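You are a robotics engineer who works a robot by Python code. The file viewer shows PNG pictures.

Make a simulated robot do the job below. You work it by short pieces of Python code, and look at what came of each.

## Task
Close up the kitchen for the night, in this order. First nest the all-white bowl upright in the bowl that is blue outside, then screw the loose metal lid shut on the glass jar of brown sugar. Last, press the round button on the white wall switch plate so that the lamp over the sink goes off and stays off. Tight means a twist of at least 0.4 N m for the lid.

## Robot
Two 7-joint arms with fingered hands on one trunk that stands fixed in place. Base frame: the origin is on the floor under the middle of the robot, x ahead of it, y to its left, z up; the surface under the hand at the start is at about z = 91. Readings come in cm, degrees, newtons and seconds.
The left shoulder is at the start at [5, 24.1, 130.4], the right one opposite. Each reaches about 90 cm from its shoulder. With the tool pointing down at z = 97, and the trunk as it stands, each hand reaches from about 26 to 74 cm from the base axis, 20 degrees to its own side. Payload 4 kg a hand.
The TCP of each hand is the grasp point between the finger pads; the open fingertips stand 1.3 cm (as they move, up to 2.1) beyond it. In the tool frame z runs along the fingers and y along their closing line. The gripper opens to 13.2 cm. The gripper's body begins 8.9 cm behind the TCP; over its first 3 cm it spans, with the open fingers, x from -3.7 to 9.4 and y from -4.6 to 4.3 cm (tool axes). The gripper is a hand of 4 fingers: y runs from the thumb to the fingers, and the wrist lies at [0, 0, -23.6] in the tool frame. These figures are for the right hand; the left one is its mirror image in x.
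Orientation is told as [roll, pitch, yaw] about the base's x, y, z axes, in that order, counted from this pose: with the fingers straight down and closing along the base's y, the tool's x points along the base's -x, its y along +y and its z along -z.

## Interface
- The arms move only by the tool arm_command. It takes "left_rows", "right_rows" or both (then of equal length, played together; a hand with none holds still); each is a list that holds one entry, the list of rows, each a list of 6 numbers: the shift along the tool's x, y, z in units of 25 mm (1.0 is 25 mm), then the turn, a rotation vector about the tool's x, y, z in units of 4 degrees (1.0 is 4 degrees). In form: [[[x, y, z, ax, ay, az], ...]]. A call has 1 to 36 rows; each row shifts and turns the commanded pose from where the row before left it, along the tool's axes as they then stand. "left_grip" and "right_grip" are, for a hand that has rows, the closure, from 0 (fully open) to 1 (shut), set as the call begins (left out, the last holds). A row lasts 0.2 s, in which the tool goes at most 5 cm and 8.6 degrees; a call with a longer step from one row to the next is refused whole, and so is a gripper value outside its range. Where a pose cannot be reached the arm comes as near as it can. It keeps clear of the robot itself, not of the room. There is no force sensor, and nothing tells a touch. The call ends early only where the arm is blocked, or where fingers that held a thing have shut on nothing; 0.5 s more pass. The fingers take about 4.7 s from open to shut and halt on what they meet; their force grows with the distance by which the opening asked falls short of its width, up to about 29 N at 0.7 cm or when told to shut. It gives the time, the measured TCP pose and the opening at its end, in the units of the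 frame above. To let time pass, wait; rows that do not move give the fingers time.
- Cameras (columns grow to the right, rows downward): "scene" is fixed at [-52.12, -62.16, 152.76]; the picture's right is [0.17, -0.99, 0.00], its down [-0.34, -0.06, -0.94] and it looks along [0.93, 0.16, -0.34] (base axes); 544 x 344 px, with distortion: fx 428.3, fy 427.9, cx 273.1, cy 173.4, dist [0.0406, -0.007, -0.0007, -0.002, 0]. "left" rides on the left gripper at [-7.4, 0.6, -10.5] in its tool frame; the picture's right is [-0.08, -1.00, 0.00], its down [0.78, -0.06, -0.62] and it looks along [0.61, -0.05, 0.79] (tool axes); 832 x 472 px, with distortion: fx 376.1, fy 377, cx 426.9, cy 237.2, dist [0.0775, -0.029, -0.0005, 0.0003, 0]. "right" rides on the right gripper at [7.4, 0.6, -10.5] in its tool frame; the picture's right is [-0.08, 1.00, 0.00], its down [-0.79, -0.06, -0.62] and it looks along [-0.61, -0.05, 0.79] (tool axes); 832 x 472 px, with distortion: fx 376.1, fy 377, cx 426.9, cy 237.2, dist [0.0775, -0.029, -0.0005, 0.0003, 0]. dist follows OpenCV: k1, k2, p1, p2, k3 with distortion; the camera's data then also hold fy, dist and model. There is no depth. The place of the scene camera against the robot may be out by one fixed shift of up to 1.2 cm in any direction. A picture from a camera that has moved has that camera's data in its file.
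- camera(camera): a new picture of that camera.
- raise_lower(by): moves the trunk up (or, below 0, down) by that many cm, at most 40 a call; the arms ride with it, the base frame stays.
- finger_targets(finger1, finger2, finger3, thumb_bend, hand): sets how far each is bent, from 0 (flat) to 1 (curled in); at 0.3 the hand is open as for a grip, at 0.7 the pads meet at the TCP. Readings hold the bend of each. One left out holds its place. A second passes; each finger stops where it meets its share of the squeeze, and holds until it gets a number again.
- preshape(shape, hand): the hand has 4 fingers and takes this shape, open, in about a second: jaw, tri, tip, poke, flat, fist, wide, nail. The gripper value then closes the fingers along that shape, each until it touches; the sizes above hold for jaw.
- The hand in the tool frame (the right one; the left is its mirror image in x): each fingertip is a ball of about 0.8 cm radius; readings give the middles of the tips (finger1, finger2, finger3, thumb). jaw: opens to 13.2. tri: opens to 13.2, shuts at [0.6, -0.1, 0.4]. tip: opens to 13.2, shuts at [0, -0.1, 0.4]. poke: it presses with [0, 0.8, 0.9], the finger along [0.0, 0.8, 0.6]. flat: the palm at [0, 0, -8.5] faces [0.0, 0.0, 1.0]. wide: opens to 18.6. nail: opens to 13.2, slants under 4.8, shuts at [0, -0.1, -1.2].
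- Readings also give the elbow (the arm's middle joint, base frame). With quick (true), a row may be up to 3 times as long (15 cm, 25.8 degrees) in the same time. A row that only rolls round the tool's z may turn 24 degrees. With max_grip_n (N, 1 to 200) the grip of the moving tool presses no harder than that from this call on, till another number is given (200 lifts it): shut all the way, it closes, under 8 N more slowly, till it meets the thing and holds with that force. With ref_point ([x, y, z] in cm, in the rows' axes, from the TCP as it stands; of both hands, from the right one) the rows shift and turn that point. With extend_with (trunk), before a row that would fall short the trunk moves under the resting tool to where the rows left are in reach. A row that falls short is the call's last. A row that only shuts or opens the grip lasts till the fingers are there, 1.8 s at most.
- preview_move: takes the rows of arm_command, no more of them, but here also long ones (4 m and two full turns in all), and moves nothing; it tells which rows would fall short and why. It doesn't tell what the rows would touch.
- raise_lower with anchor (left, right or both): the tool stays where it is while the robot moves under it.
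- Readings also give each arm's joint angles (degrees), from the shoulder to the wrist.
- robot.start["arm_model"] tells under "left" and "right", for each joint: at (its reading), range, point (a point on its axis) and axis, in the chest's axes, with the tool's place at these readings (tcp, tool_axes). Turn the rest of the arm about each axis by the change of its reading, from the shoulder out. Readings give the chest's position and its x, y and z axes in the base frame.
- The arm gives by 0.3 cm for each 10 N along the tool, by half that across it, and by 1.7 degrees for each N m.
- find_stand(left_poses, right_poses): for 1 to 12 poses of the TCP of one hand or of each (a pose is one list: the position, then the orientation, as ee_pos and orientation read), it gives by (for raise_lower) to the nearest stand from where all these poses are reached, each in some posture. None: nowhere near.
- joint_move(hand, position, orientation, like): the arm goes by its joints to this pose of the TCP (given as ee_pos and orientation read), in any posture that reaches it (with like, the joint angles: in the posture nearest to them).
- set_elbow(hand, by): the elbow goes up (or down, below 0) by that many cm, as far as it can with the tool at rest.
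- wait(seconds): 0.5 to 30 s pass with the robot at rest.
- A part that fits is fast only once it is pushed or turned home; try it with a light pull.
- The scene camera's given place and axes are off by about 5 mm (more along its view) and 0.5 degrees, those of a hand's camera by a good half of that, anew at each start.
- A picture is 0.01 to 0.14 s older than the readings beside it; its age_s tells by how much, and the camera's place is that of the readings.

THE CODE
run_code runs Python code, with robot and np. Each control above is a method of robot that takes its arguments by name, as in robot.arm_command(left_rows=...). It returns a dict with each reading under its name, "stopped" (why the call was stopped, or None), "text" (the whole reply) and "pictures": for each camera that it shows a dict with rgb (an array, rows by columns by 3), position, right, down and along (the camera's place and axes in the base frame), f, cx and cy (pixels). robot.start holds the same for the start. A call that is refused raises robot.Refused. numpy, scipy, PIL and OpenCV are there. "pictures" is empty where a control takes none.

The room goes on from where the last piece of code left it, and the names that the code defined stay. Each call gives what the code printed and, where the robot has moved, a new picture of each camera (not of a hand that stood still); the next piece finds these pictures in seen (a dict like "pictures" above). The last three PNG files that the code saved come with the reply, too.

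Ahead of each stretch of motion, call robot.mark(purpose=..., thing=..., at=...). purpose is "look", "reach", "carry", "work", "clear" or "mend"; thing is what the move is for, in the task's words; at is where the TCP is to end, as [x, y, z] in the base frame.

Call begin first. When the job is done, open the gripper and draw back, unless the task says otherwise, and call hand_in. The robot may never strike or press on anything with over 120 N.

Request:
begin()

```text
The code runs in /workdir/runs/start0.
t: 0.0
left_ee_pos: [38.91, -1.85, 141.79]
left_orientation: [0.0, 0.0, 0.0]
left_grip_width: 13.19
left_shape: jaw
left_bend: [0.3, 0.3, 0.3, 0.3]
left_fingertips: [[-2.3, 7.4, 0.5], [-0.02, 7.36, 0.52], [2.34, 7.42, 0.5], [-0.04, -7.62, 0.35]]
left_joint angles: [145.6, 8.0, 75.8, 78.0, 144.4, 98.2, -23.0]
left_elbow: [25.3, 25.93, 158.39]
right_ee_pos: [34.73, -51.19, 141.7]
right_orientation: [0.0, -0.1, 0.0]
right_grip_width: 13.18
right_shape: jaw
right_bend: [0.3, 0.3, 0.3, 0.3]
right_fingertips: [[2.26, 7.39, 0.53], [0.05, 7.37, 0.44], [-2.3, 7.42, 0.44], [0.05, -7.54, 0.37]]
right_joint angles: [141.2, -9.3, -87.9, 83.5, -140.0, 101.0, 11.7]
right_elbow: [26.75, -21.76, 156.94]
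trunk travel left (down, up): [-31.5, 3.6]
chest position: [3.0, -0.08, 130.43]
chest axes: [[1.0, 0.0, -0.0012], [0.0, 1.0, 0.0], [0.0012, 0.0, 1.0]]
at 0 s; pictures: scene, right, left
```

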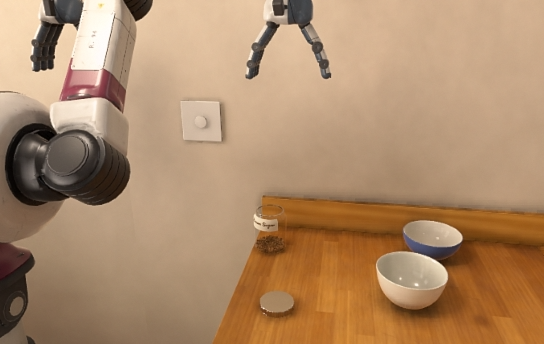

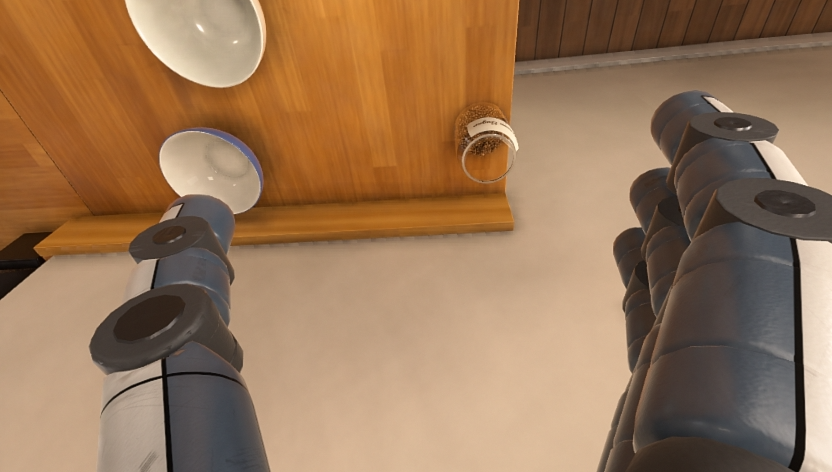

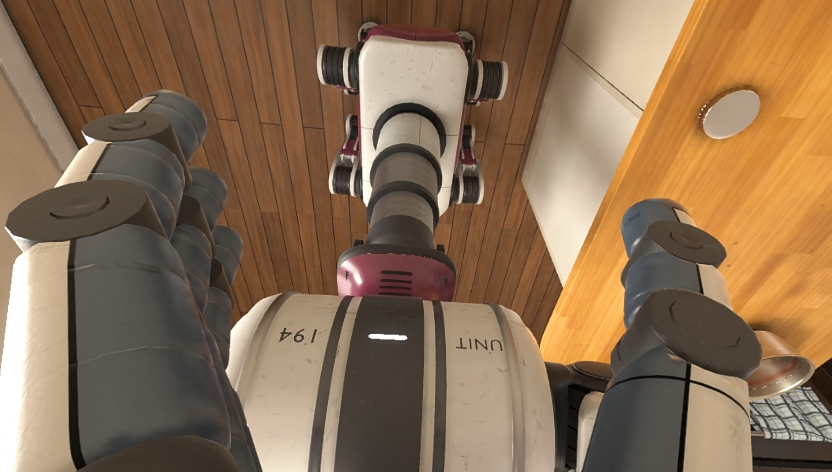

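```python
import numpy as np, cv2, os
from PIL import Image
s=robot.start
print(s.keys())
for k,v in s.items():
    if k not in('pictures','text'): print(k,v)
for n,p in s['pictures'].items():
    print(n,{k:(v if k!='rgb' else v.shape) for k,v in p.items()})
P0=s['pictures']
def up(p,name,box=None,k=3):
    im=Image.fromarray(np.asarray(p['rgb']).astype(np.uint8))
    if box: im=im.crop(box)
    im=im.resize((int(im.width*k),int(im.height*k)),Image.BICUBIC); im.save(name)
up(P0['scene'],'a.png',k=3)
print(os.getcwd(),os.listdir('.'))
```

```text
dict_keys(['stopped', 'text', 't', 'left_ee_pos', 'left_orientation', 'left_grip_width', 'left_shape', 'left_bend', 'left_fingertips', 'left_joint angles', 'left_elbow', 'right_ee_pos', 'right_orientation', 'right_grip_width', 'right_shape', 'right_bend', 'right_fingertips', 'right_joint angles', 'right_elbow', 'trunk travel left (down, up)', 'chest position', 'chest axes', 'pictures', 'arm_model'])
stopped None
t 0.0
left_ee_pos [38.91, -1.85, 141.79]
left_orientation [0.0, 0.0, 0.0]
left_grip_width 13.19
left_shape jaw
left_bend [0.3, 0.3, 0.3, 0.3]
left_fingertips [[-2.3, 7.4, 0.5], [-0.02, 7.36, 0.52], [2.34, 7.42, 0.5], [-0.04, -7.62, 0.35]]
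left_joint angles [145.6, 8.0, 75.8, 78.0, 144.4, 98.2, -23.0]
left_elbow [25.3, 25.93, 158.39]
right_ee_pos [34.73, -51.19, 141.7]
right_orientation [0.0, -0.1, 0.0]
right_grip_width 13.18
right_shape jaw
right_bend [0.3, 0.3, 0.3, 0.3]
right_fingertips [[2.26, 7.39, 0.53], [0.05, 7.37, 0.44], [-2.3, 7.42, 0.44], [0.05, -7.54, 0.37]]
right_joint angles [141.2, -9.3, -87.9, 83.5, -140.0, 101.0, 11.7]
right_elbow [26.75, -21.76, 156.94]
trunk travel left (down, up) [-31.5, 3.6]
chest position [3.0, -0.08, 130.43]
chest axes [[1.0, 0.0, -0.0012], [0.0, 1.0, 0.0], [0.0012, 0.0, 1.0]]
arm_model {'left': {'at': [145.59, 7.97, 75.85, 78.03, 144.35, 98.16, -23.05], 'range': [[-66.0, 170.0], [-23.0, 147.0], [-147.0, 147.0], [2.0, 144.0], [-164.0, 164.0], [-115.0, 115.0], [-172.0, 172.0]], 'point': [[2.0, 17.02, 0.0], [2.0, 24.12, 0.0], [7.76, 25.54, 8.41], [22.05, 25.95, 27.96], [27.47, 17.74, 31.85], [35.83, -1.88, 34.93], [35.83, -1.88, 29.43]], 'axis': [[0.0, -1.0, 0.0], [-0.825, 0.0, 0.5651], [-0.5597, -0.1386, -0.817], [0.7808, 0.2422, -0.5759], [-0.3877, 0.9107, -0.1426], [0.92, 0.3918, 0.0011], [-0.0013, 0.0003, 1.0]], 'slides': [False, False, False, False, False, False, False], 'tcp': [35.86, -1.89, 11.29], 'tool_axes': [[-1.0, -0.0004, -0.0013], [-0.0004, 1.0, -0.0003], [0.0013, -0.0003, -1.0]]}, 'right': {'at': [141.24, -9.3, -87.94, 83.45, -140.01, 100.95, 11.67], 'range': [[-66.0, 170.0], [-23.0, 147.0], [-147.0, 147.0], [2.0, 144.0], [-164.0, 164.0], [-115.0, 115.0], [-172.0, 172.0]], 'point': [[2.0, -17.02, 0.0], [2.0, -24.12, 0.0], [8.36, -22.46, 7.92], [23.6, -21.57, 26.72], [27.44, -30.49, 30.94], [31.72, -51.2, 35.05], [31.73, -51.2, 29.55]], 'axis': [[0.0, -1.0, 0.0], [0.7798, 0.0, -0.6261], [0.6179, 0.1617, 0.7695], [0.7756, 0.0355, -0.6302], [0.1989, -0.9613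, 0.1905], [0.9792, 0.2027, 0.0009], [0.001, -0.0003, -1.0]], 'slides': [False, False, False, False, False, False, False], 'tcp': [31.74, -51.21, 11.41], 'tool_axes': [[-1.0, -0.0004, -0.001], [-0.0004, 1.0, -0.0003], [0.001, -0.0003, -1.0]]}}
scene {'position': array([-52.12, -62.16, 152.76]), 'right': array([ 0.1719, -0.9851,  0.    ]), 'down': array([-0.3359, -0.0586, -0.9401]), 'along': array([ 0.9261,  0.1616, -0.341 ]), 'f': 428.3, 'cx': 273.1, 'cy': 173.4, 'fy': 427.9, 'dist': array([ 0.0406, -0.007 , -0.0007, -0.002 ,  0.    ]), 'model': 'radial', 'age_s': 0.028, 'rgb': (344, 544, 3)}
right {'position': array([ 27.2 , -50.55, 152.34]), 'right': array([7.75e-02, 9.97e-01, 5.00e-04]), 'down': array([ 0.7837, -0.0612,  0.6181]), 'along': array([ 0.6163, -0.0475, -0.786 ]), 'f': 376.1, 'cx': 426.9, 'cy': 237.2, 'fy': 377.0, 'dist': array([ 0.0775, -0.029 , -0.0005,  0.0003,  0.    ]), 'model': 'radial', 'age_s': 0.053, 'rgb': (472, 832, 3)}
left {'position': array([ 46.3 ,  -1.29, 152.25]), 'right': array([ 7.84e-02, -9.97e-01, -6.00e-04]), 'down': array([-0.7858, -0.0622,  0.6153]), 'along': array([-0.6134, -0.0478, -0.7883]), 'f': 376.1, 'cx': 426.9, 'cy': 237.2, 'fy': 377.0, 'dist': array([ 0.0775, -0.029 , -0.0005,  0.0003,  0.    ]), 'model': 'radial', 'age_s': 0.05, 'rgb': (472, 832, 3)}
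/workdir/runs/start0 ['now.json', '.link', '.new', 'a.png', '.mark', '.shown', 'printed.txt', 'pics']
at 0 s; pictures: a.png
```

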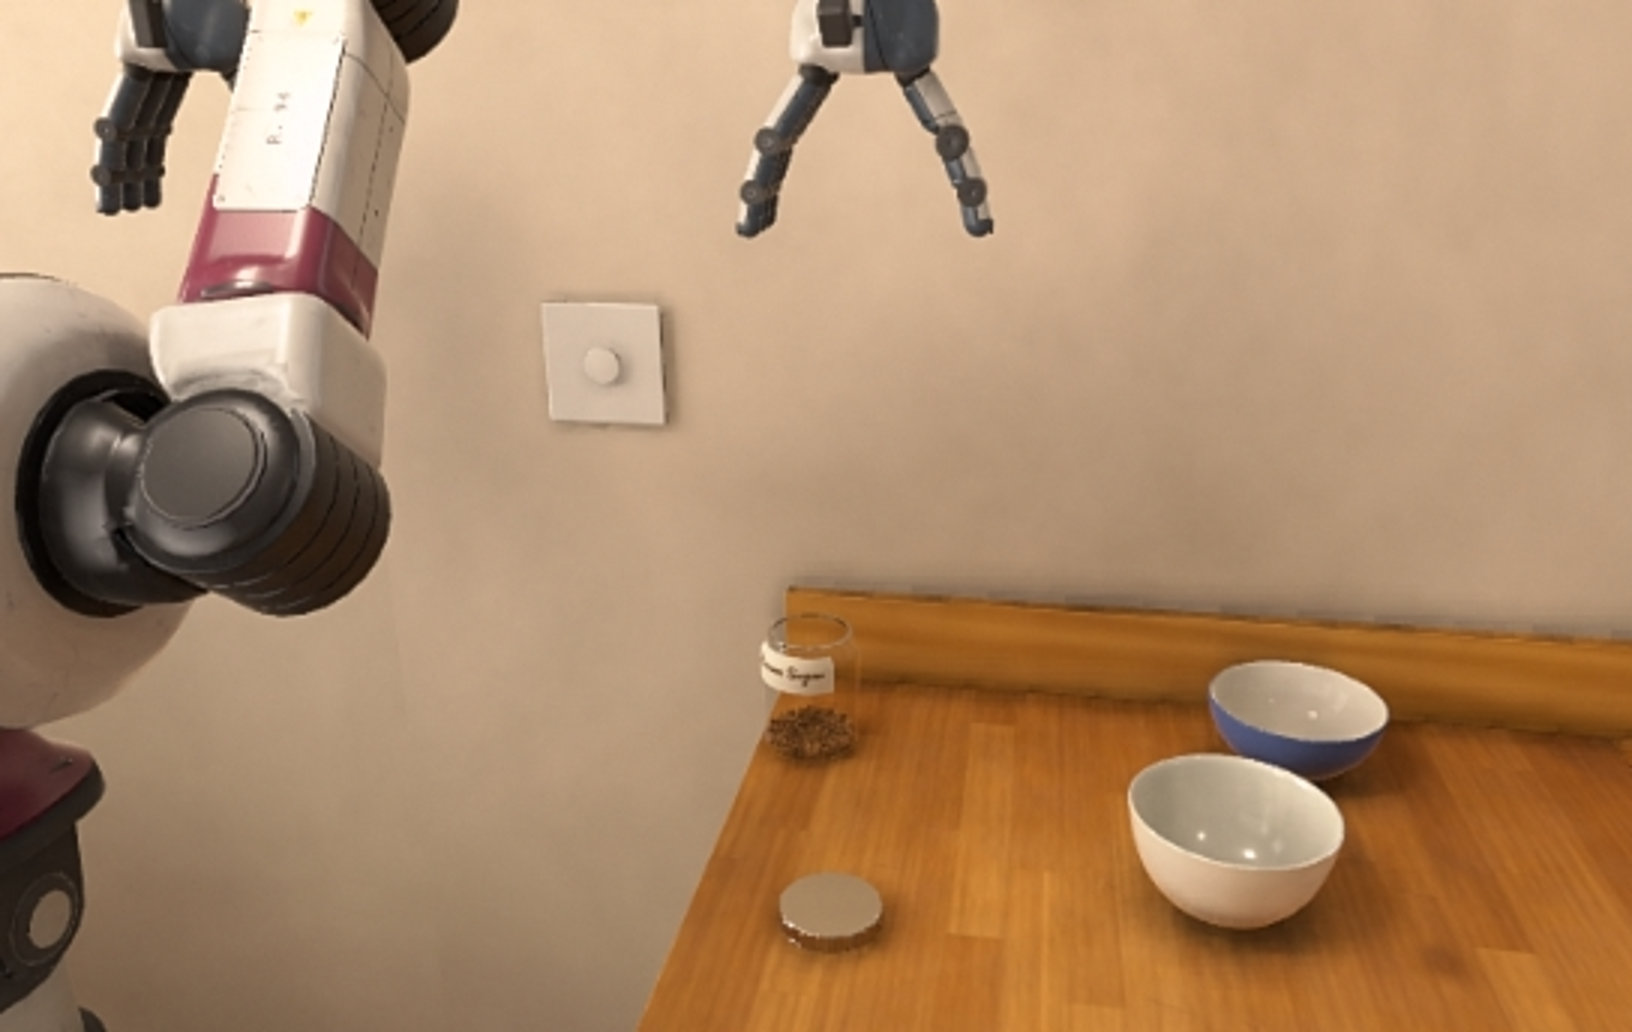

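```python
up(P0['right'],'a.png',(100,0,330,260),k=5)
up(P0['right'],'b.png',(420,70,560,250),k=7)
up(P0['left'],'c.png',(660,50,800,190),k=7)
```

```text
at 0 s; pictures: a.png, b.png, c.png
```

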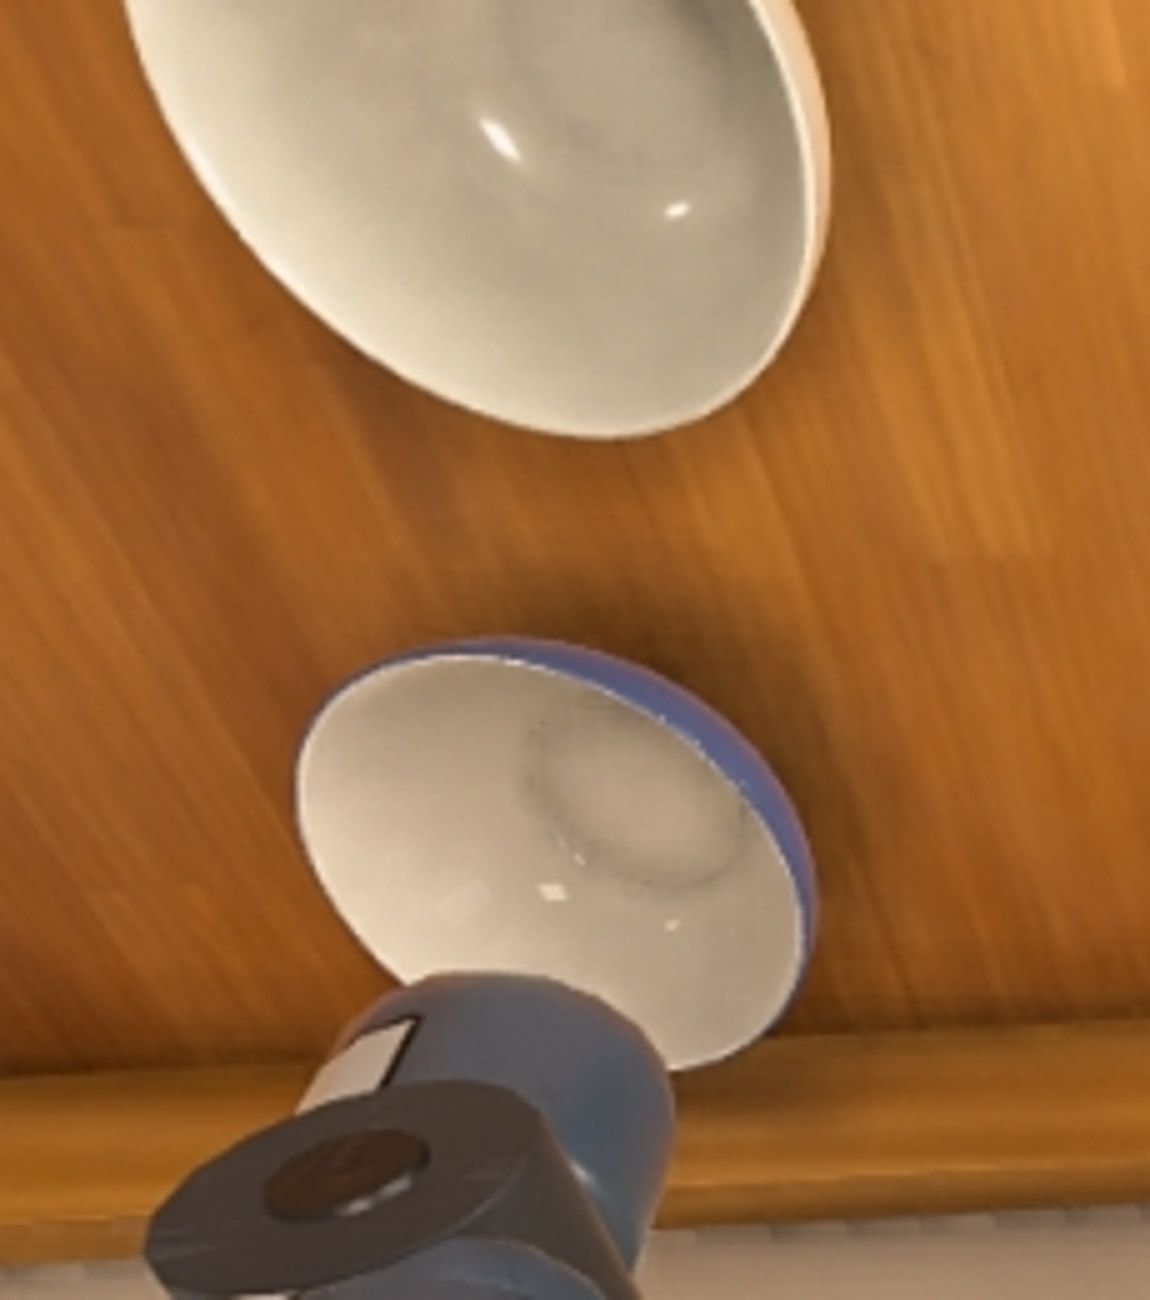

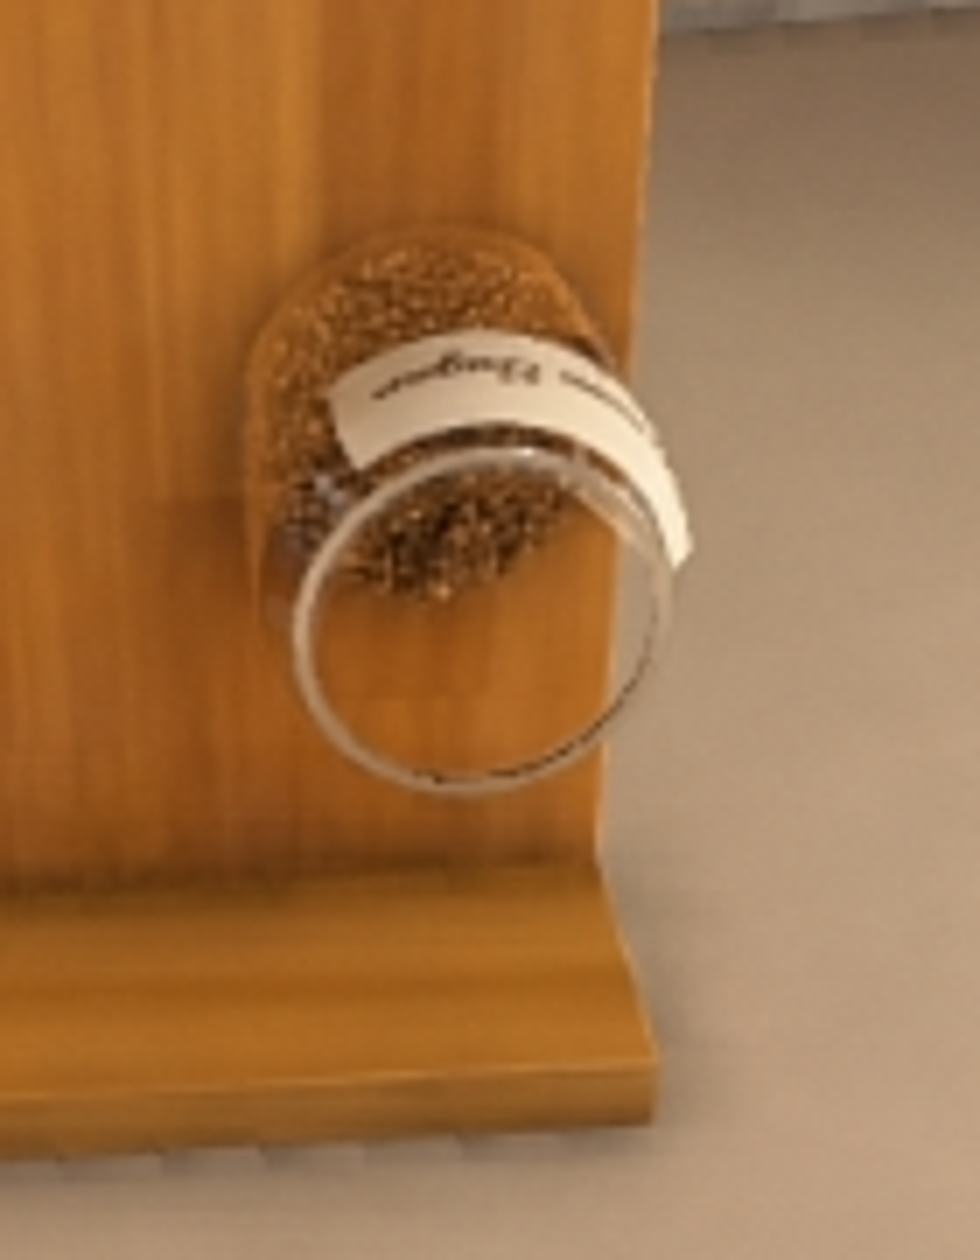

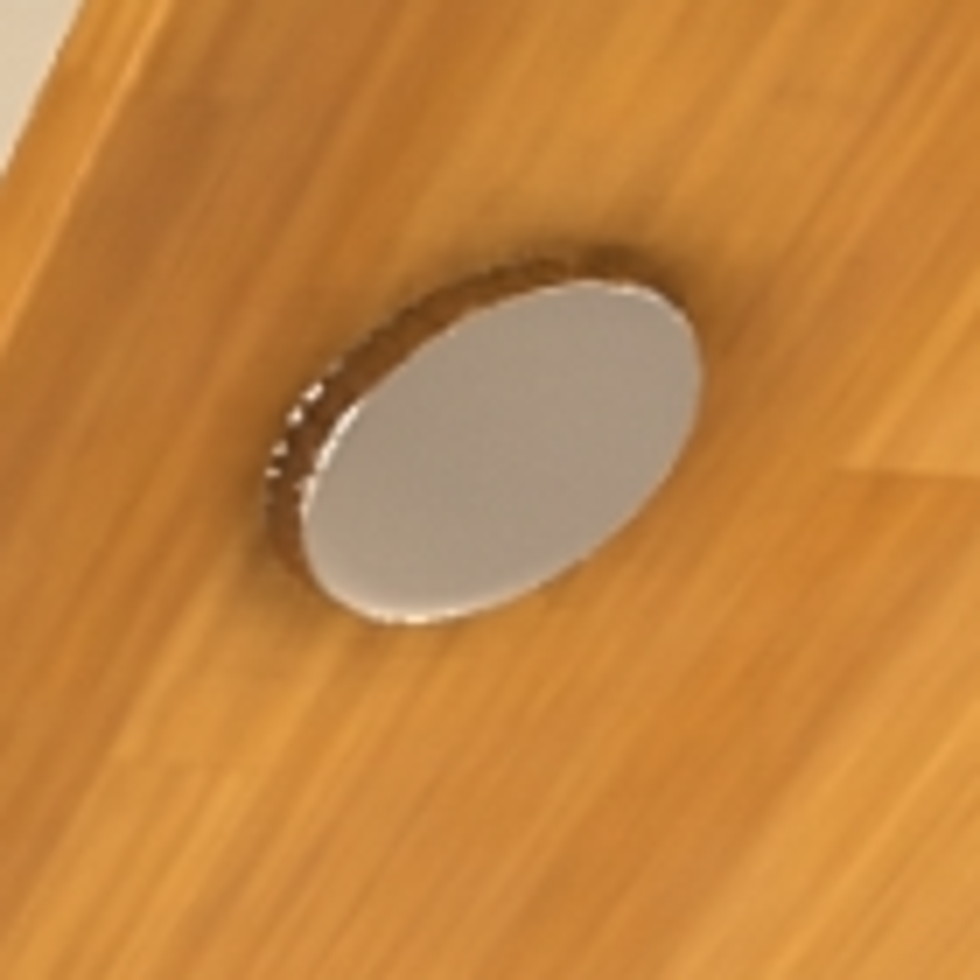

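```python
up(P0['scene'],'a.png',(365,210,475,320),k=10)
up(P0['scene'],'b.png',(235,190,315,330),k=10)
up(P0['scene'],'c.png',(170,90,235,155),k=14)
```

```text
at 0 s; pictures: a.png, b.png, c.png
```

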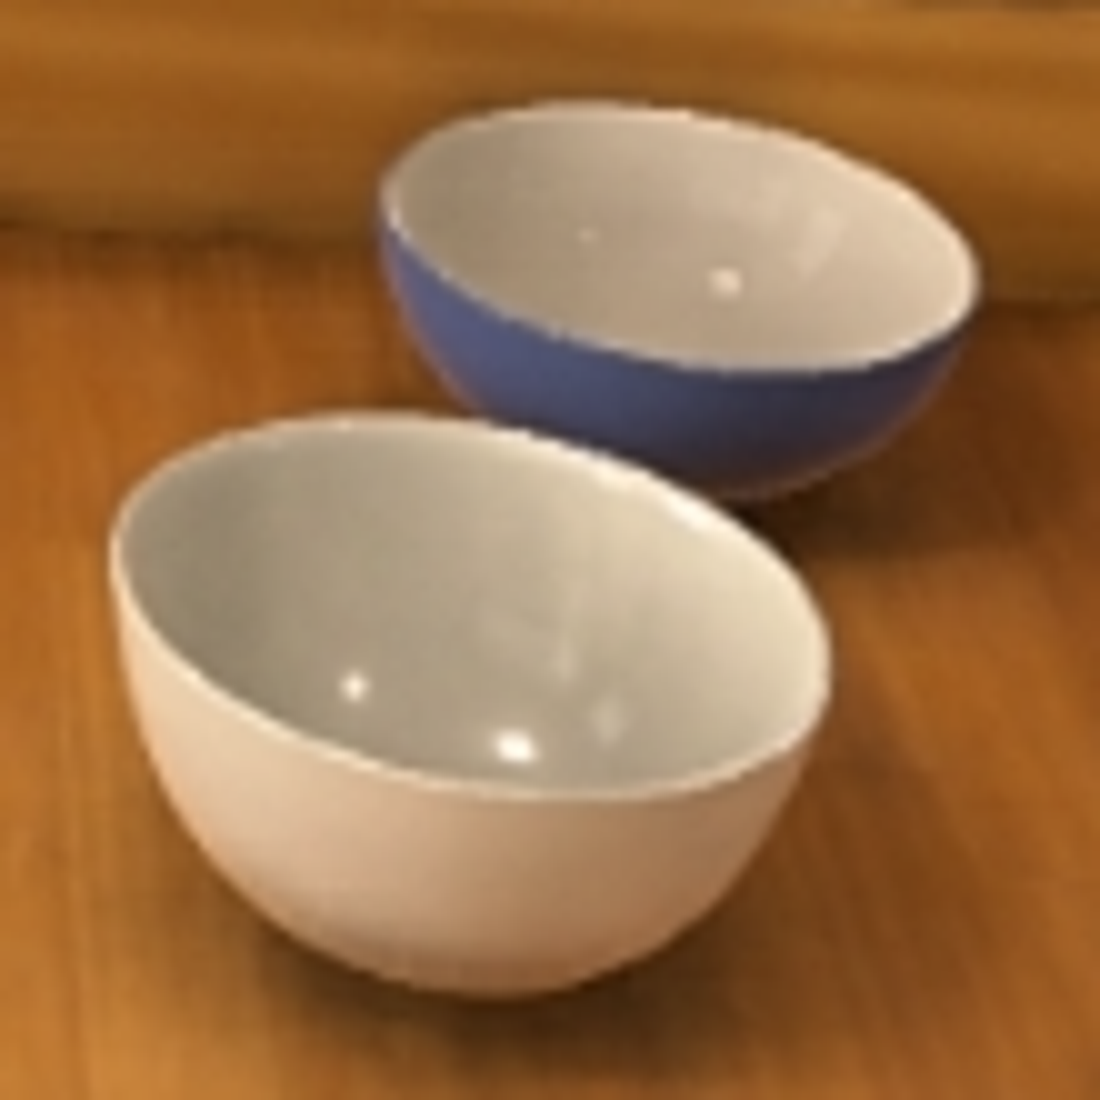

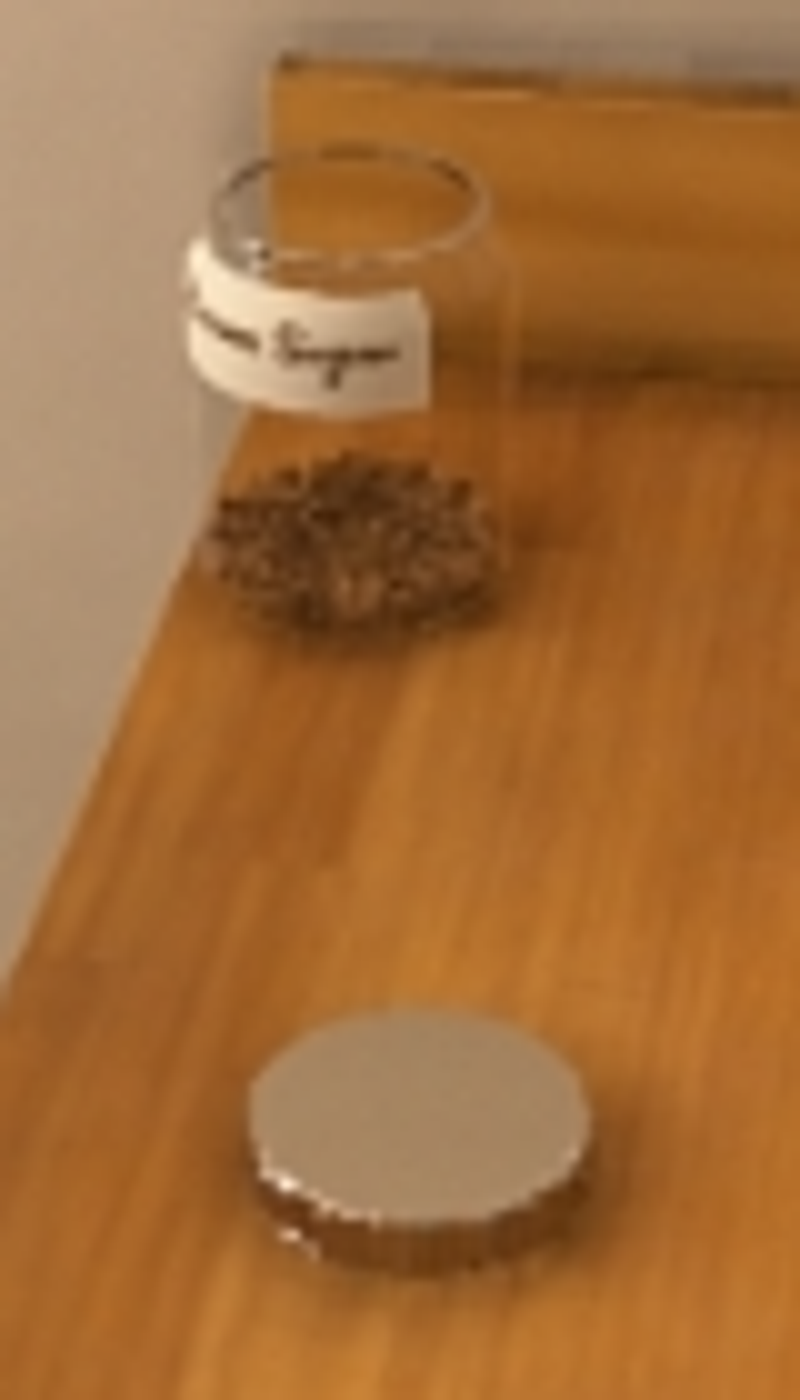

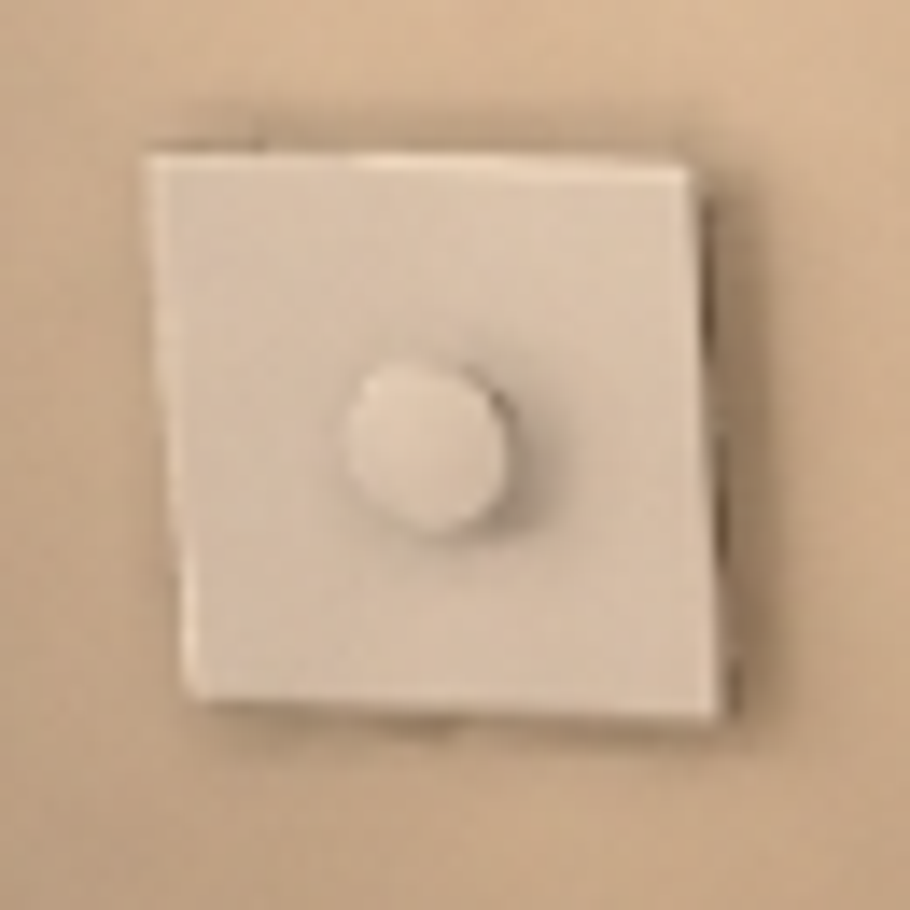

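```python
from scipy.optimize import least_squares
from scipy.spatial.transform import Rotation as Rot
np.set_printoptions(precision=2,suppress=True,linewidth=160)
def Kof(p): return np.array([[p['f'],0,p['cx']],[0,p['fy'],p['cy']],[0,0,1.]])
def Rof(p): return np.array([p['right'],p['down'],p['along']],float).T
def rays(p,uv):
    uv=np.asarray(uv,float).reshape(-1,1,2)
    n=cv2.undistortPointsIter(uv,Kof(p),np.asarray(p['dist'],float),None,None,(3,50,1e-9)).reshape(-1,2) if hasattr(cv2,'undistortPointsIter') else cv2.undistortPoints(uv,Kof(p),np.asarray(p['dist'],float)).reshape(-1,2)
    d=np.c_[n,np.ones(len(n))]@Rof(p).T
    return d/np.linalg.norm(d,axis=1)[:,None]
def proj(p,X):
    X=(np.asarray(X,float).reshape(-1,3)-np.asarray(p['position']))@Rof(p)
    return cv2.projectPoints(X,np.zeros(3),np.zeros(3),Kof(p),np.asarray(p['dist'],float))[0].reshape(-1,2)
def onplane(p,uv,val,ax=2):
    d=rays(p,uv);o=np.asarray(p['position'],float)
    return o+d*((val-o[ax])/d[:,ax])[:,None]
def Z(pts,x0,y0,k): return (np.asarray(pts,float)+.5)/k-.5+[x0,y0]
def tri(obs):
    A=np.zeros((3,3));b=np.zeros(3)
    for p,uv in obs:
        d=rays(p,uv)[0];M=np.eye(3)-np.outer(d,d);A+=M;b+=M@p['position']
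    X=np.linalg.solve(A,b)
    return X,[np.linalg.norm(np.cross(X-p['position'],rays(p,uv)[0])) for p,uv in obs]
def fitc(obs,x0,z=None):
    def res(v):
        zz=v[2] if z is None else z
        r=[]
        for p,uv in obs:
            X=onplane(p,uv,zz); r+=list(np.hypot(X[:,0]-v[0],X[:,1]-v[1])-v[3])
        return np.array(r)
    o=least_squares(res,x0)
    v=o.x.copy()
    if z is not None: v[2]=z
    return v,np.sqrt(np.mean(o.fun**2))
S,Rr,L=P0['scene'],P0['right'],P0['left']
wS=Z([(111,560),(150,478),(250,425),(370,410),(500,424),(620,462),(740,528),(810,605),(830,670),(800,745),(700,789),(580,801),(450,790),(300,745),(190,680),(130,612)],365,210,10)
wR=Z([(125,5),(160,110),(230,225),(330,330),(450,403),(600,440),(700,418),(770,362),(808,270),(815,190),(800,90),(765,5)],100,0,5)
bS=Z([(378,200),(420,143),(500,110),(590,101),(700,112),(820,148),(920,205),(980,285),(950,335),(870,368),(760,376),(650,364),(520,325),(420,265)],365,210,10)
bR=Z([(295,790),(320,715),(390,668),(480,652),(570,672),(660,716),(740,785),(795,875),(808,950),(780,1025),(700,1068),(400,978),(330,885)],100,0,5)
jR=Z([(293,640),(320,550),(400,478),(520,447),(610,478),(668,560),(662,650),(590,745),(470,797),(370,772),(312,708)],420,70,7)
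jS=Z([(208,215),(250,165),(350,144),(450,163),(492,205),(450,250),(350,269),(260,258)],235,190,10)
lL=Z([(302,520),(325,445),(400,368),(490,305),(590,280),(670,300),(702,375),(675,460),(600,540),(500,603),(410,625),(335,597)],660,50,7)
lS=Z([(248,1115),(290,1042),(420,1005),(540,1038),(592,1115),(545,1190),(420,1224),(300,1195)],235,190,10)
for n,o,x0 in[('white',[(S,wS),(Rr,wR)],[35,-80,99,8]),('blue',[(S,bS),(Rr,bR)],[55,-85,98,8]),('jar',[(S,jS),(Rr,jR)],[55,-42,100,4]),('lid',[(S,lS),(L,lL)],[25,-48,92,4])]:
    v,e=fitc(o,x0);print(n,v,e)
    for ob in o:
        for dz in(-1,0,1): print('   ',fitc([ob],v,v[2]+dz))
print('backsplash corner top front',tri([(S,Z([(273,72)],235,190,10)),(Rr,Z([(657,1050)],420,70,7))]))
print('backsplash corner top back',tri([(S,Z([(280,55)],235,190,10)),(Rr,Z([(655,1120)],420,70,7))]))
print('counter corner',onplane(Rr,Z([(600,860),(660,5),(0,900)],420,70,7),91))
print('edge S',onplane(S,Z([(0,1000),(245,420),(790,385)],235,190,10),91))
print('edge L',onplane(L,Z([(160,0),(0,340)],660,50,7),91))
```

```text
white [ 33.25 -77.96 101.     7.54] 0.1358398612573889
    (array([ 34.89, -78.19, 100.  ,   7.74]), np.float64(0.1245011057803257))
    (array([ 33.24, -77.89, 101.  ,   7.59]), np.float64(0.12214114263404326))
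    (array([ 31.59, -77.58, 102.  ,   7.44]), np.float64(0.11978117953748577))
    (array([ 33.57, -78.56, 100.  ,   7.54]), np.float64(0.03633117175693968))
    (array([ 33.45, -78.03, 101.  ,   7.39]), np.float64(0.03563697468621423))
    (array([ 33.32, -77.49, 102.  ,   7.25]), np.float64(0.03494277761999664))
blue [ 53.83 -85.8   99.89   7.31] 0.1791139345224215
    (array([ 55.83, -86.21,  98.89,   7.57]), np.float64(0.15433763365525288))
    (array([ 53.83, -85.76,  99.89,   7.43]), np.float64(0.1514725832918836))
    (array([ 51.82, -85.31, 100.89,   7.29]), np.float64(0.1486075327924717))
    (array([ 54.28, -86.47,  98.89,   7.3 ]), np.float64(0.0827533116478434))
    (array([ 53.77, -85.8 ,  99.89,   7.17]), np.float64(0.08120504722988421))
    (array([ 53.27, -85.13, 100.89,   7.03]), np.float64(0.07965678276061072))
jar [ 52.07 -43.47 103.75   3.85] 0.30159165433280277
    (array([ 54.14, -42.6 , 102.75,   4.02]), np.float64(0.08356224761296158))
    (array([ 52.02, -42.99, 103.75,   3.94]), np.float64(0.08189119776459088))
    (array([ 49.89, -43.38, 104.75,   3.86]), np.float64(0.08022014803124529))
    (array([ 52.62, -43.66, 102.75,   3.84]), np.float64(0.05734045789007575))
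    (array([ 52.11, -43.79, 103.75,   3.76]), np.float64(0.056184070168190436))
    (array([ 51.6 , -43.93, 104.75,   3.68]), np.float64(0.05502768244568018))
lid [ 27.6  -49.37  93.23   3.81] 0.23261912829053155
    (array([ 28.74, -48.84,  92.23,   3.95]), np.float64(0.03591985085275929))
    (array([ 27.41, -49.06,  93.23,   3.89]), np.float64(0.035326404820136374))
    (array([ 26.07, -49.28,  94.23,   3.82]), np.float64(0.03473295879193836))
    (array([ 27.43, -50.41,  92.23,   3.81]), np.float64(0.06402513903509967))
    (array([ 27.75, -49.59,  93.23,   3.75]), np.float64(0.06295836594323637))
    (array([ 28.06, -48.77,  94.23,   3.69]), np.float64(0.061891592781339884))
backsplash corner top front (array([ 63.81, -38.9 , 102.39]), [np.float64(0.3841289611489945), np.float64(0.38412896114898704)])
backsplash corner top back (array([ 66.2 , -38.67, 101.94]), [np.float64(0.42195162920293977), np.float64(0.42195162920293244)])
counter corner [[ 65.75 -38.66  91.  ]
 [ 44.24 -38.59  91.  ]
 [ 65.71 -54.92  91.  ]]
edge S [[ 32.92 -37.89  91.  ]
 [ 63.16 -37.66  91.  ]
 [ 68.37 -53.98  91.  ]]
edge L [[ 35.78 -39.16  91.  ]
 [ 28.95 -39.15  91.  ]]
at 0 s; pictures: none, as the robot has not moved
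```

```python
R0=np.diag([-1.,1,-1])
def Rtool(o): return Rot.from_euler('xyz',o,degrees=True).as_matrix()@R0
def Eul(R): return Rot.from_matrix(R@R0).as_euler('xyz',degrees=True)
def tips(r,h): return np.array(r[h+'_ee_pos'])+np.array(r[h+'_fingertips'])@Rtool(r[h+'_orientation']).T
def circ(c,r,n=72): 
    a=np.linspace(0,2*np.pi,n);return np.c_[c[0]+r*np.cos(a),c[1]+r*np.sin(a),np.full(n,c[2])]
def ov(p,name,box,k,pts=(),curves=()):
    im=Image.fromarray(np.asarray(p['rgb']).astype(np.uint8)).crop(box)
    im=np.array(im.resize((int(im.width*k),int(im.height*k)),Image.BICUBIC))
    f=lambda X:(proj(p,X)-box[:2]+.5)*k-.5
    if len(pts):
        for u in f(pts): cv2.circle(im,tuple(int(round(x)) for x in u),3,(0,255,0),-1)
    for c in curves: cv2.polylines(im,[np.round(f(c)).astype(np.int32)],False,(0,255,255),1,cv2.LINE_AA)
    Image.fromarray(im).save(name)
ov(S,'a.png',(235,40,345,90),12,tips(s,'right'))
ov(S,'b.png',(20,35,90,85),12,tips(s,'left'))
print(onplane(S,Z([(428,445),(145,155),(690,170),(720,720),(190,695)],170,90,14),66,0))
```

```text
[[ 66.   -19.82 124.18]
 [ 66.   -14.09 130.06]
 [ 66.   -25.78 130.15]
 [ 66.   -25.89 118.51]
 [ 66.   -14.17 118.48]]
at 0 s; pictures: a.png, b.png
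```

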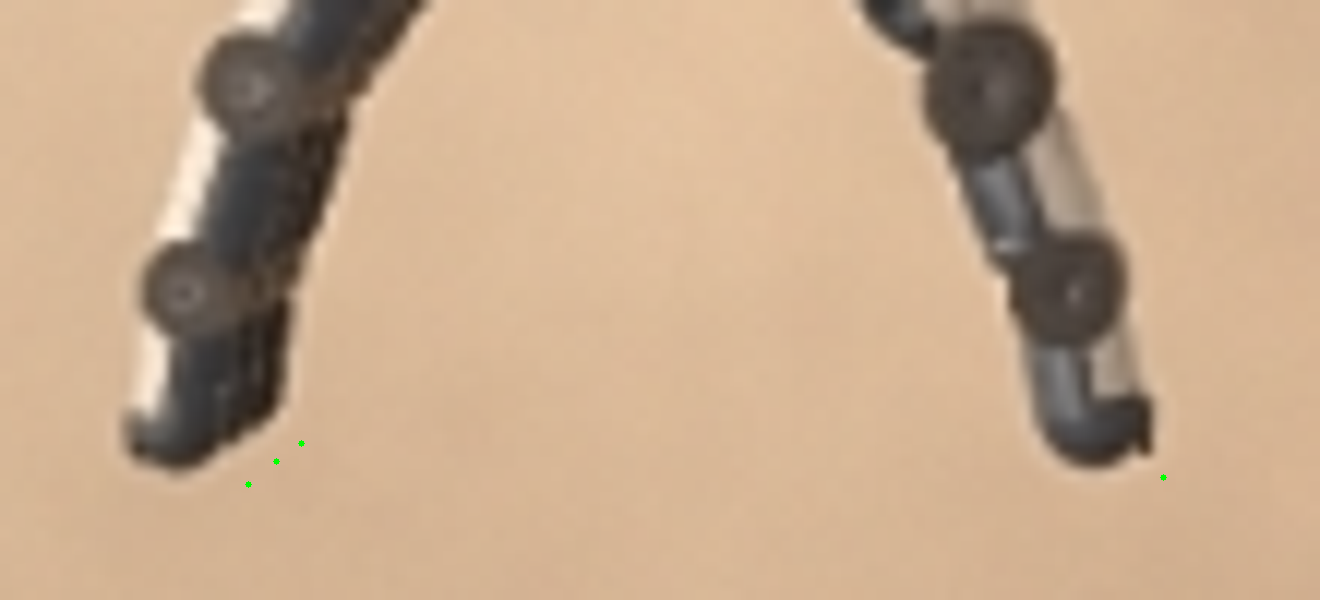

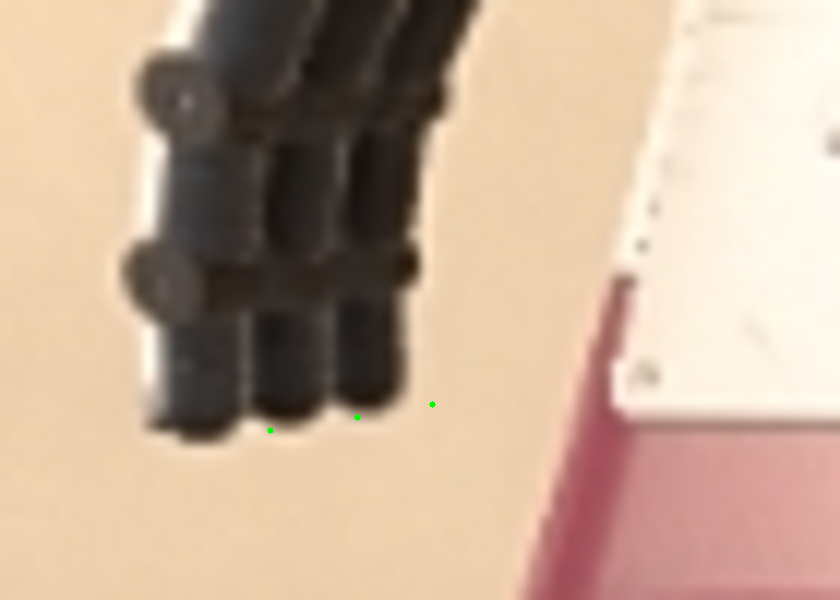

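```python
for n in P0: P0[n]['name']=n
CAL={n:np.zeros(6) for n in P0}
def cor(p,c=None):
    c=CAL[p['name']] if c is None else c
    R=Rof(p);U,_,Vt=np.linalg.svd(R);R=U@Vt
    q=dict(p);q['position']=np.asarray(p['position'])+R@c[:3]
    R2=R@Rot.from_rotvec(np.radians(c[3:])).as_matrix()
    q['right'],q['down'],q['along']=R2.T
    return q
CIRC={'white':[[33.3,-78,101,7.5],[(S,wS),(Rr,wR)]],'blue':[[53.8,-85.8,99.9,7.3],[(S,bS),(Rr,bR)]],'jar':[[52,-43.6,103.7,3.8],[(S,jS),(Rr,jR)]],'lid':[[27.6,-49.4,93.2,3.8],[(S,lS),(L,lL)]]}
PTS={'bs1':[[63.8,-38.9,102.4],[(S,Z([(273,72)],235,190,10)),(Rr,Z([(657,1050)],420,70,7))]],'bs2':[[66,-38.9,102.4],[(S,Z([(280,55)],235,190,10)),(Rr,Z([(655,1120)],420,70,7))]]}
KN=[(S,Z([(178,422),(1092,420)],235,40,12),tips(s,'right')[[0,3]]),(S,Z([(200,398),(287,383),(364,370)],20,35,12),tips(s,'left')[[0,1,2]])]
def cres(q,uv,v):
    X=onplane(q,uv,v[2]);d=X[:,:2]-v[:2];n=np.linalg.norm(d,axis=1)
    C=np.c_[v[:2]+d/n[:,None]*v[3],X[:,2]]
    T=np.c_[-d[:,1],d[:,0],0*n]/n[:,None]
    a=proj(q,C);t=proj(q,C+.01*T)-a;t/=np.linalg.norm(t,axis=1)[:,None]
    e=uv-a
    return e[:,0]*t[:,1]-e[:,1]*t[:,0]
def bundle():
    cn=list(CAL);kn=list(CIRC);pn=list(PTS)
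    x0=np.concatenate([CAL[n] for n in cn]+[CIRC[n][0] for n in kn]+[PTS[n][0] for n in pn])
    def un(x):
        c={n:x[6*i:6*i+6] for i,n in enumerate(cn)};o=18
        k={n:x[o+4*i:o+4*i+4] for i,n in enumerate(kn)};o+=4*len(kn)
        return c,k,{n:x[o+3*i:o+3*i+3] for i,n in enumerate(pn)}
    def res(x):
        c,k,pt=un(x);r=[]
        for n in cn: r.append(c[n]/([.9,.9,1.1,.5,.5,.5] if n=='scene' else [.25,.25,.3,.3,.3,.3]))
        for n in kn:
            for p,uv in CIRC[n][1]: r.append(cres(cor(p,c[p['name']]),uv,k[n])/.7)
        for n in pn:
            for p,uv in PTS[n][1]: r.append((proj(cor(p,c[p['name']]),pt[n])-uv).ravel()/.7)
        for p,uv,X in KN: r.append((proj(cor(p,c[p['name']]),X)-uv).ravel()/.7)
        return np.concatenate(r)
    o=least_squares(res,x0);c,k,pt=un(o.x)
    sd=un(np.sqrt(np.diag(np.linalg.inv(o.jac.T@o.jac))))
    for n in cn: CAL[n]=c[n];print(n,c[n],sd[0][n])
    for n in kn: CIRC[n][0]=k[n];print(n,k[n],sd[1][n],[round(float(np.sqrt(np.mean(cres(cor(p),uv,k[n])**2))),2) for p,uv in CIRC[n][1]])
    for n in pn: PTS[n][0]=pt[n];print(n,pt[n],sd[2][n])
    print('rms',np.sqrt(np.mean(o.fun**2)))
bundle()
for z in(91,91.5,92):
    print(z,'R',onplane(cor(Rr),Z([(600,860),(660,5),(0,900)],420,70,7),z).ravel(),'S',onplane(cor(S),Z([(0,1000),(245,420),(790,385)],235,190,10),z).ravel(),'L',onplane(cor(L),Z([(160,0),(0,340)],660,50,7),z).ravel())
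print(onplane(cor(S),Z([(428,445),(145,155),(690,170),(720,720),(190,695)],170,90,14),66,0))
```

```text
scene [-0.11  0.39 -1.12 -0.47  0.71  0.54] [0.41 0.4  0.38 0.25 0.24 0.13]
right [-0.17 -0.06  0.19  0.1  -0.39  0.13] [0.19 0.23 0.24 0.25 0.21 0.23]
left [-0.18  0.04  0.14 -0.15 -0.35  0.  ] [0.23 0.25 0.28 0.29 0.2  0.29]
white [ 33.45 -79.53  98.87   7.7 ] [0.42 0.25 0.4  0.06] [0.31, 0.29]
blue [ 54.73 -87.98  97.36   7.51] [0.56 0.37 0.48 0.07] [0.25, 0.48]
jar [ 52.98 -44.07 101.77   3.9 ] [0.53 0.18 0.39 0.05] [0.2, 0.38]
lid [ 26.88 -50.03  91.81   3.84] [0.4  0.16 0.36 0.03] [0.26, 0.37]
bs1 [ 65.17 -39.52 100.29] [0.76 0.25 0.57]
bs2 [ 67.69 -39.32  99.77] [0.81 0.26 0.6 ]
rms 2.493536210276602
91 R [ 65.55 -39.35  91.    44.17 -39.15  91.    65.46 -55.54  91.  ] S [ 30.62 -39.31  91.    60.06 -39.62  91.    64.77 -55.78  91.  ] L [ 35.36 -38.53  91.    28.55 -38.51  91.  ]
91.5 R [ 65.24 -39.44  91.5   44.03 -39.25  91.5   65.15 -55.5   91.5 ] S [ 29.94 -39.49  91.5   59.14 -39.81  91.5   63.81 -55.83  91.5 ] L [ 35.45 -38.23  91.5   28.7  -38.2   91.5 ]
92 R [ 64.93 -39.54  92.    43.89 -39.34  92.    64.84 -55.46  92.  ] S [ 29.26 -39.68  92.    58.22 -39.99  92.    62.86 -55.89  92.  ] L [ 35.53 -37.92  92.    28.84 -37.9   92.  ]
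[[ 66.   -21.31 123.06]
 [ 66.   -15.61 129.03]
 [ 66.   -27.31 129.05]
 [ 66.   -27.36 117.3 ]
 [ 66.   -15.6  117.36]]
at 0 s; pictures: none, as the robot has not moved
```

```python
KN[1]=(S,Z([(200,398),(287,383),(364,370)],20,35,12),tips(s,'left')[[2,1,0]])
bundle()
for z in(90.5,91,91.5):
    print(z,'R',onplane(cor(Rr),Z([(600,860),(660,5),(0,900)],420,70,7),z).ravel(),'S',onplane(cor(S),Z([(0,1000),(245,420),(790,385)],235,190,10),z).ravel(),'L',onplane(cor(L),Z([(160,0),(0,340)],660,50,7),z).ravel())
print(onplane(cor(S),Z([(428,445),(145,155),(690,170),(720,720),(190,695)],170,90,14),66,0))
for p,uv,X in KN: print(proj(cor(p),X)-uv)
# bowl profiles from silhouettes
def prof(p,uv,c):
    d=rays(p,uv);o=p['position'];out=[]
    for z in np.arange(91,c[2],0.5):
        X=onplane(p,uv,z);out.append((z,np.hypot(X[:,0]-c[0],X[:,1]-c[1]).min()))
    return np.array(out)
print(prof(cor(S),Z([(115,620),(130,700),(160,780),(200,850),(260,912),(330,958),(400,985),(490,998),(570,988),(650,942),(720,880),(770,810),(810,730)],365,210,10),CIRC['white'][0]).T)
print(prof(cor(S),Z([(380,250),(400,315),(430,368),(470,410),(740,499),(800,487),(860,458),(910,418),(950,368),(975,315)],365,210,10),CIRC['blue'][0]).T)
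up(L,'a.png',(540,0,832,472),3)
```

```text
scene [ 0.83  0.36 -0.11 -0.35  0.12  0.38] [0.4  0.4  0.39 0.25 0.24 0.13]
right [-0.13 -0.04  0.15  0.17 -0.14 -0.06] [0.19 0.23 0.24 0.25 0.21 0.23]
left [-0.11  0.03  0.07 -0.12 -0.19  0.02] [0.23 0.25 0.28 0.29 0.2  0.29]
white [ 33.47 -79.02  99.56   7.59] [0.42 0.25 0.4  0.06] [0.33, 0.28]
blue [ 54.44 -87.16  98.15   7.4 ] [0.56 0.36 0.47 0.07] [0.28, 0.49]
jar [ 52.6  -43.9  102.36   3.85] [0.53 0.18 0.39 0.05] [0.2, 0.37]
lid [ 27.16 -49.99  92.29   3.82] [0.4  0.16 0.36 0.03] [0.21, 0.36]
bs1 [ 64.62 -39.32 100.91] [0.75 0.25 0.57]
bs2 [ 67.09 -39.11 100.4 ] [0.8  0.26 0.59]
rms 0.4632701821566936
90.5 R [ 65.74 -38.92  90.5   44.18 -38.83  90.5   65.72 -55.25  90.5 ] S [ 32.12 -38.95  90.5   61.85 -38.94  90.5   66.75 -55.16  90.5 ] L [ 35.4  -39.13  90.5   28.53 -39.12  90.5 ]
91 R [ 65.43 -39.02  91.    44.05 -38.93  91.    65.41 -55.21  91.  ] S [ 31.44 -39.15  91.    60.93 -39.13  91.    65.79 -55.22  91.  ] L [ 35.49 -38.82  91.    28.67 -38.81  91.  ]
91.5 R [ 65.12 -39.11  91.5   43.91 -39.02  91.5   65.1  -55.17  91.5 ] S [ 30.76 -39.34  91.5   60.01 -39.32  91.5   64.83 -55.28  91.5 ] L [ 35.58 -38.52  91.5   28.82 -38.5   91.5 ]
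[[ 66.   -21.02 123.21]
 [ 66.   -15.34 129.14]
 [ 66.   -27.02 129.17]
 [ 66.   -27.05 117.5 ]
 [ 66.   -15.33 117.54]]
[[ 0.07  0.81]
 [ 0.15 -0.05]]
[[-0.1  -0.3 ]
 [ 0.02 -0.1 ]
 [-0.01 -0.17]]
[[91.   91.5  92.   92.5  93.   93.5  94.   94.5  95.   95.5  96.   96.5  97.   97.5  98.   98.5  99.   99.5 ]
 [ 2.65  3.34  4.02  4.65  5.06  5.35  5.71  6.06  6.22  6.46  6.77  6.82  6.96  7.18  7.31  7.33  7.43  7.61]]
[[91.   91.5  92.   92.5  93.   93.5  94.   94.5  95.   95.5  96.   96.5  97.   97.5  98.  ]
 [ 2.58  2.92  3.46  4.12  4.85  5.39  5.79  6.23  6.46  6.76  7.    7.11  7.35  7.36  7.43]]
at 0 s; pictures: a.png
```

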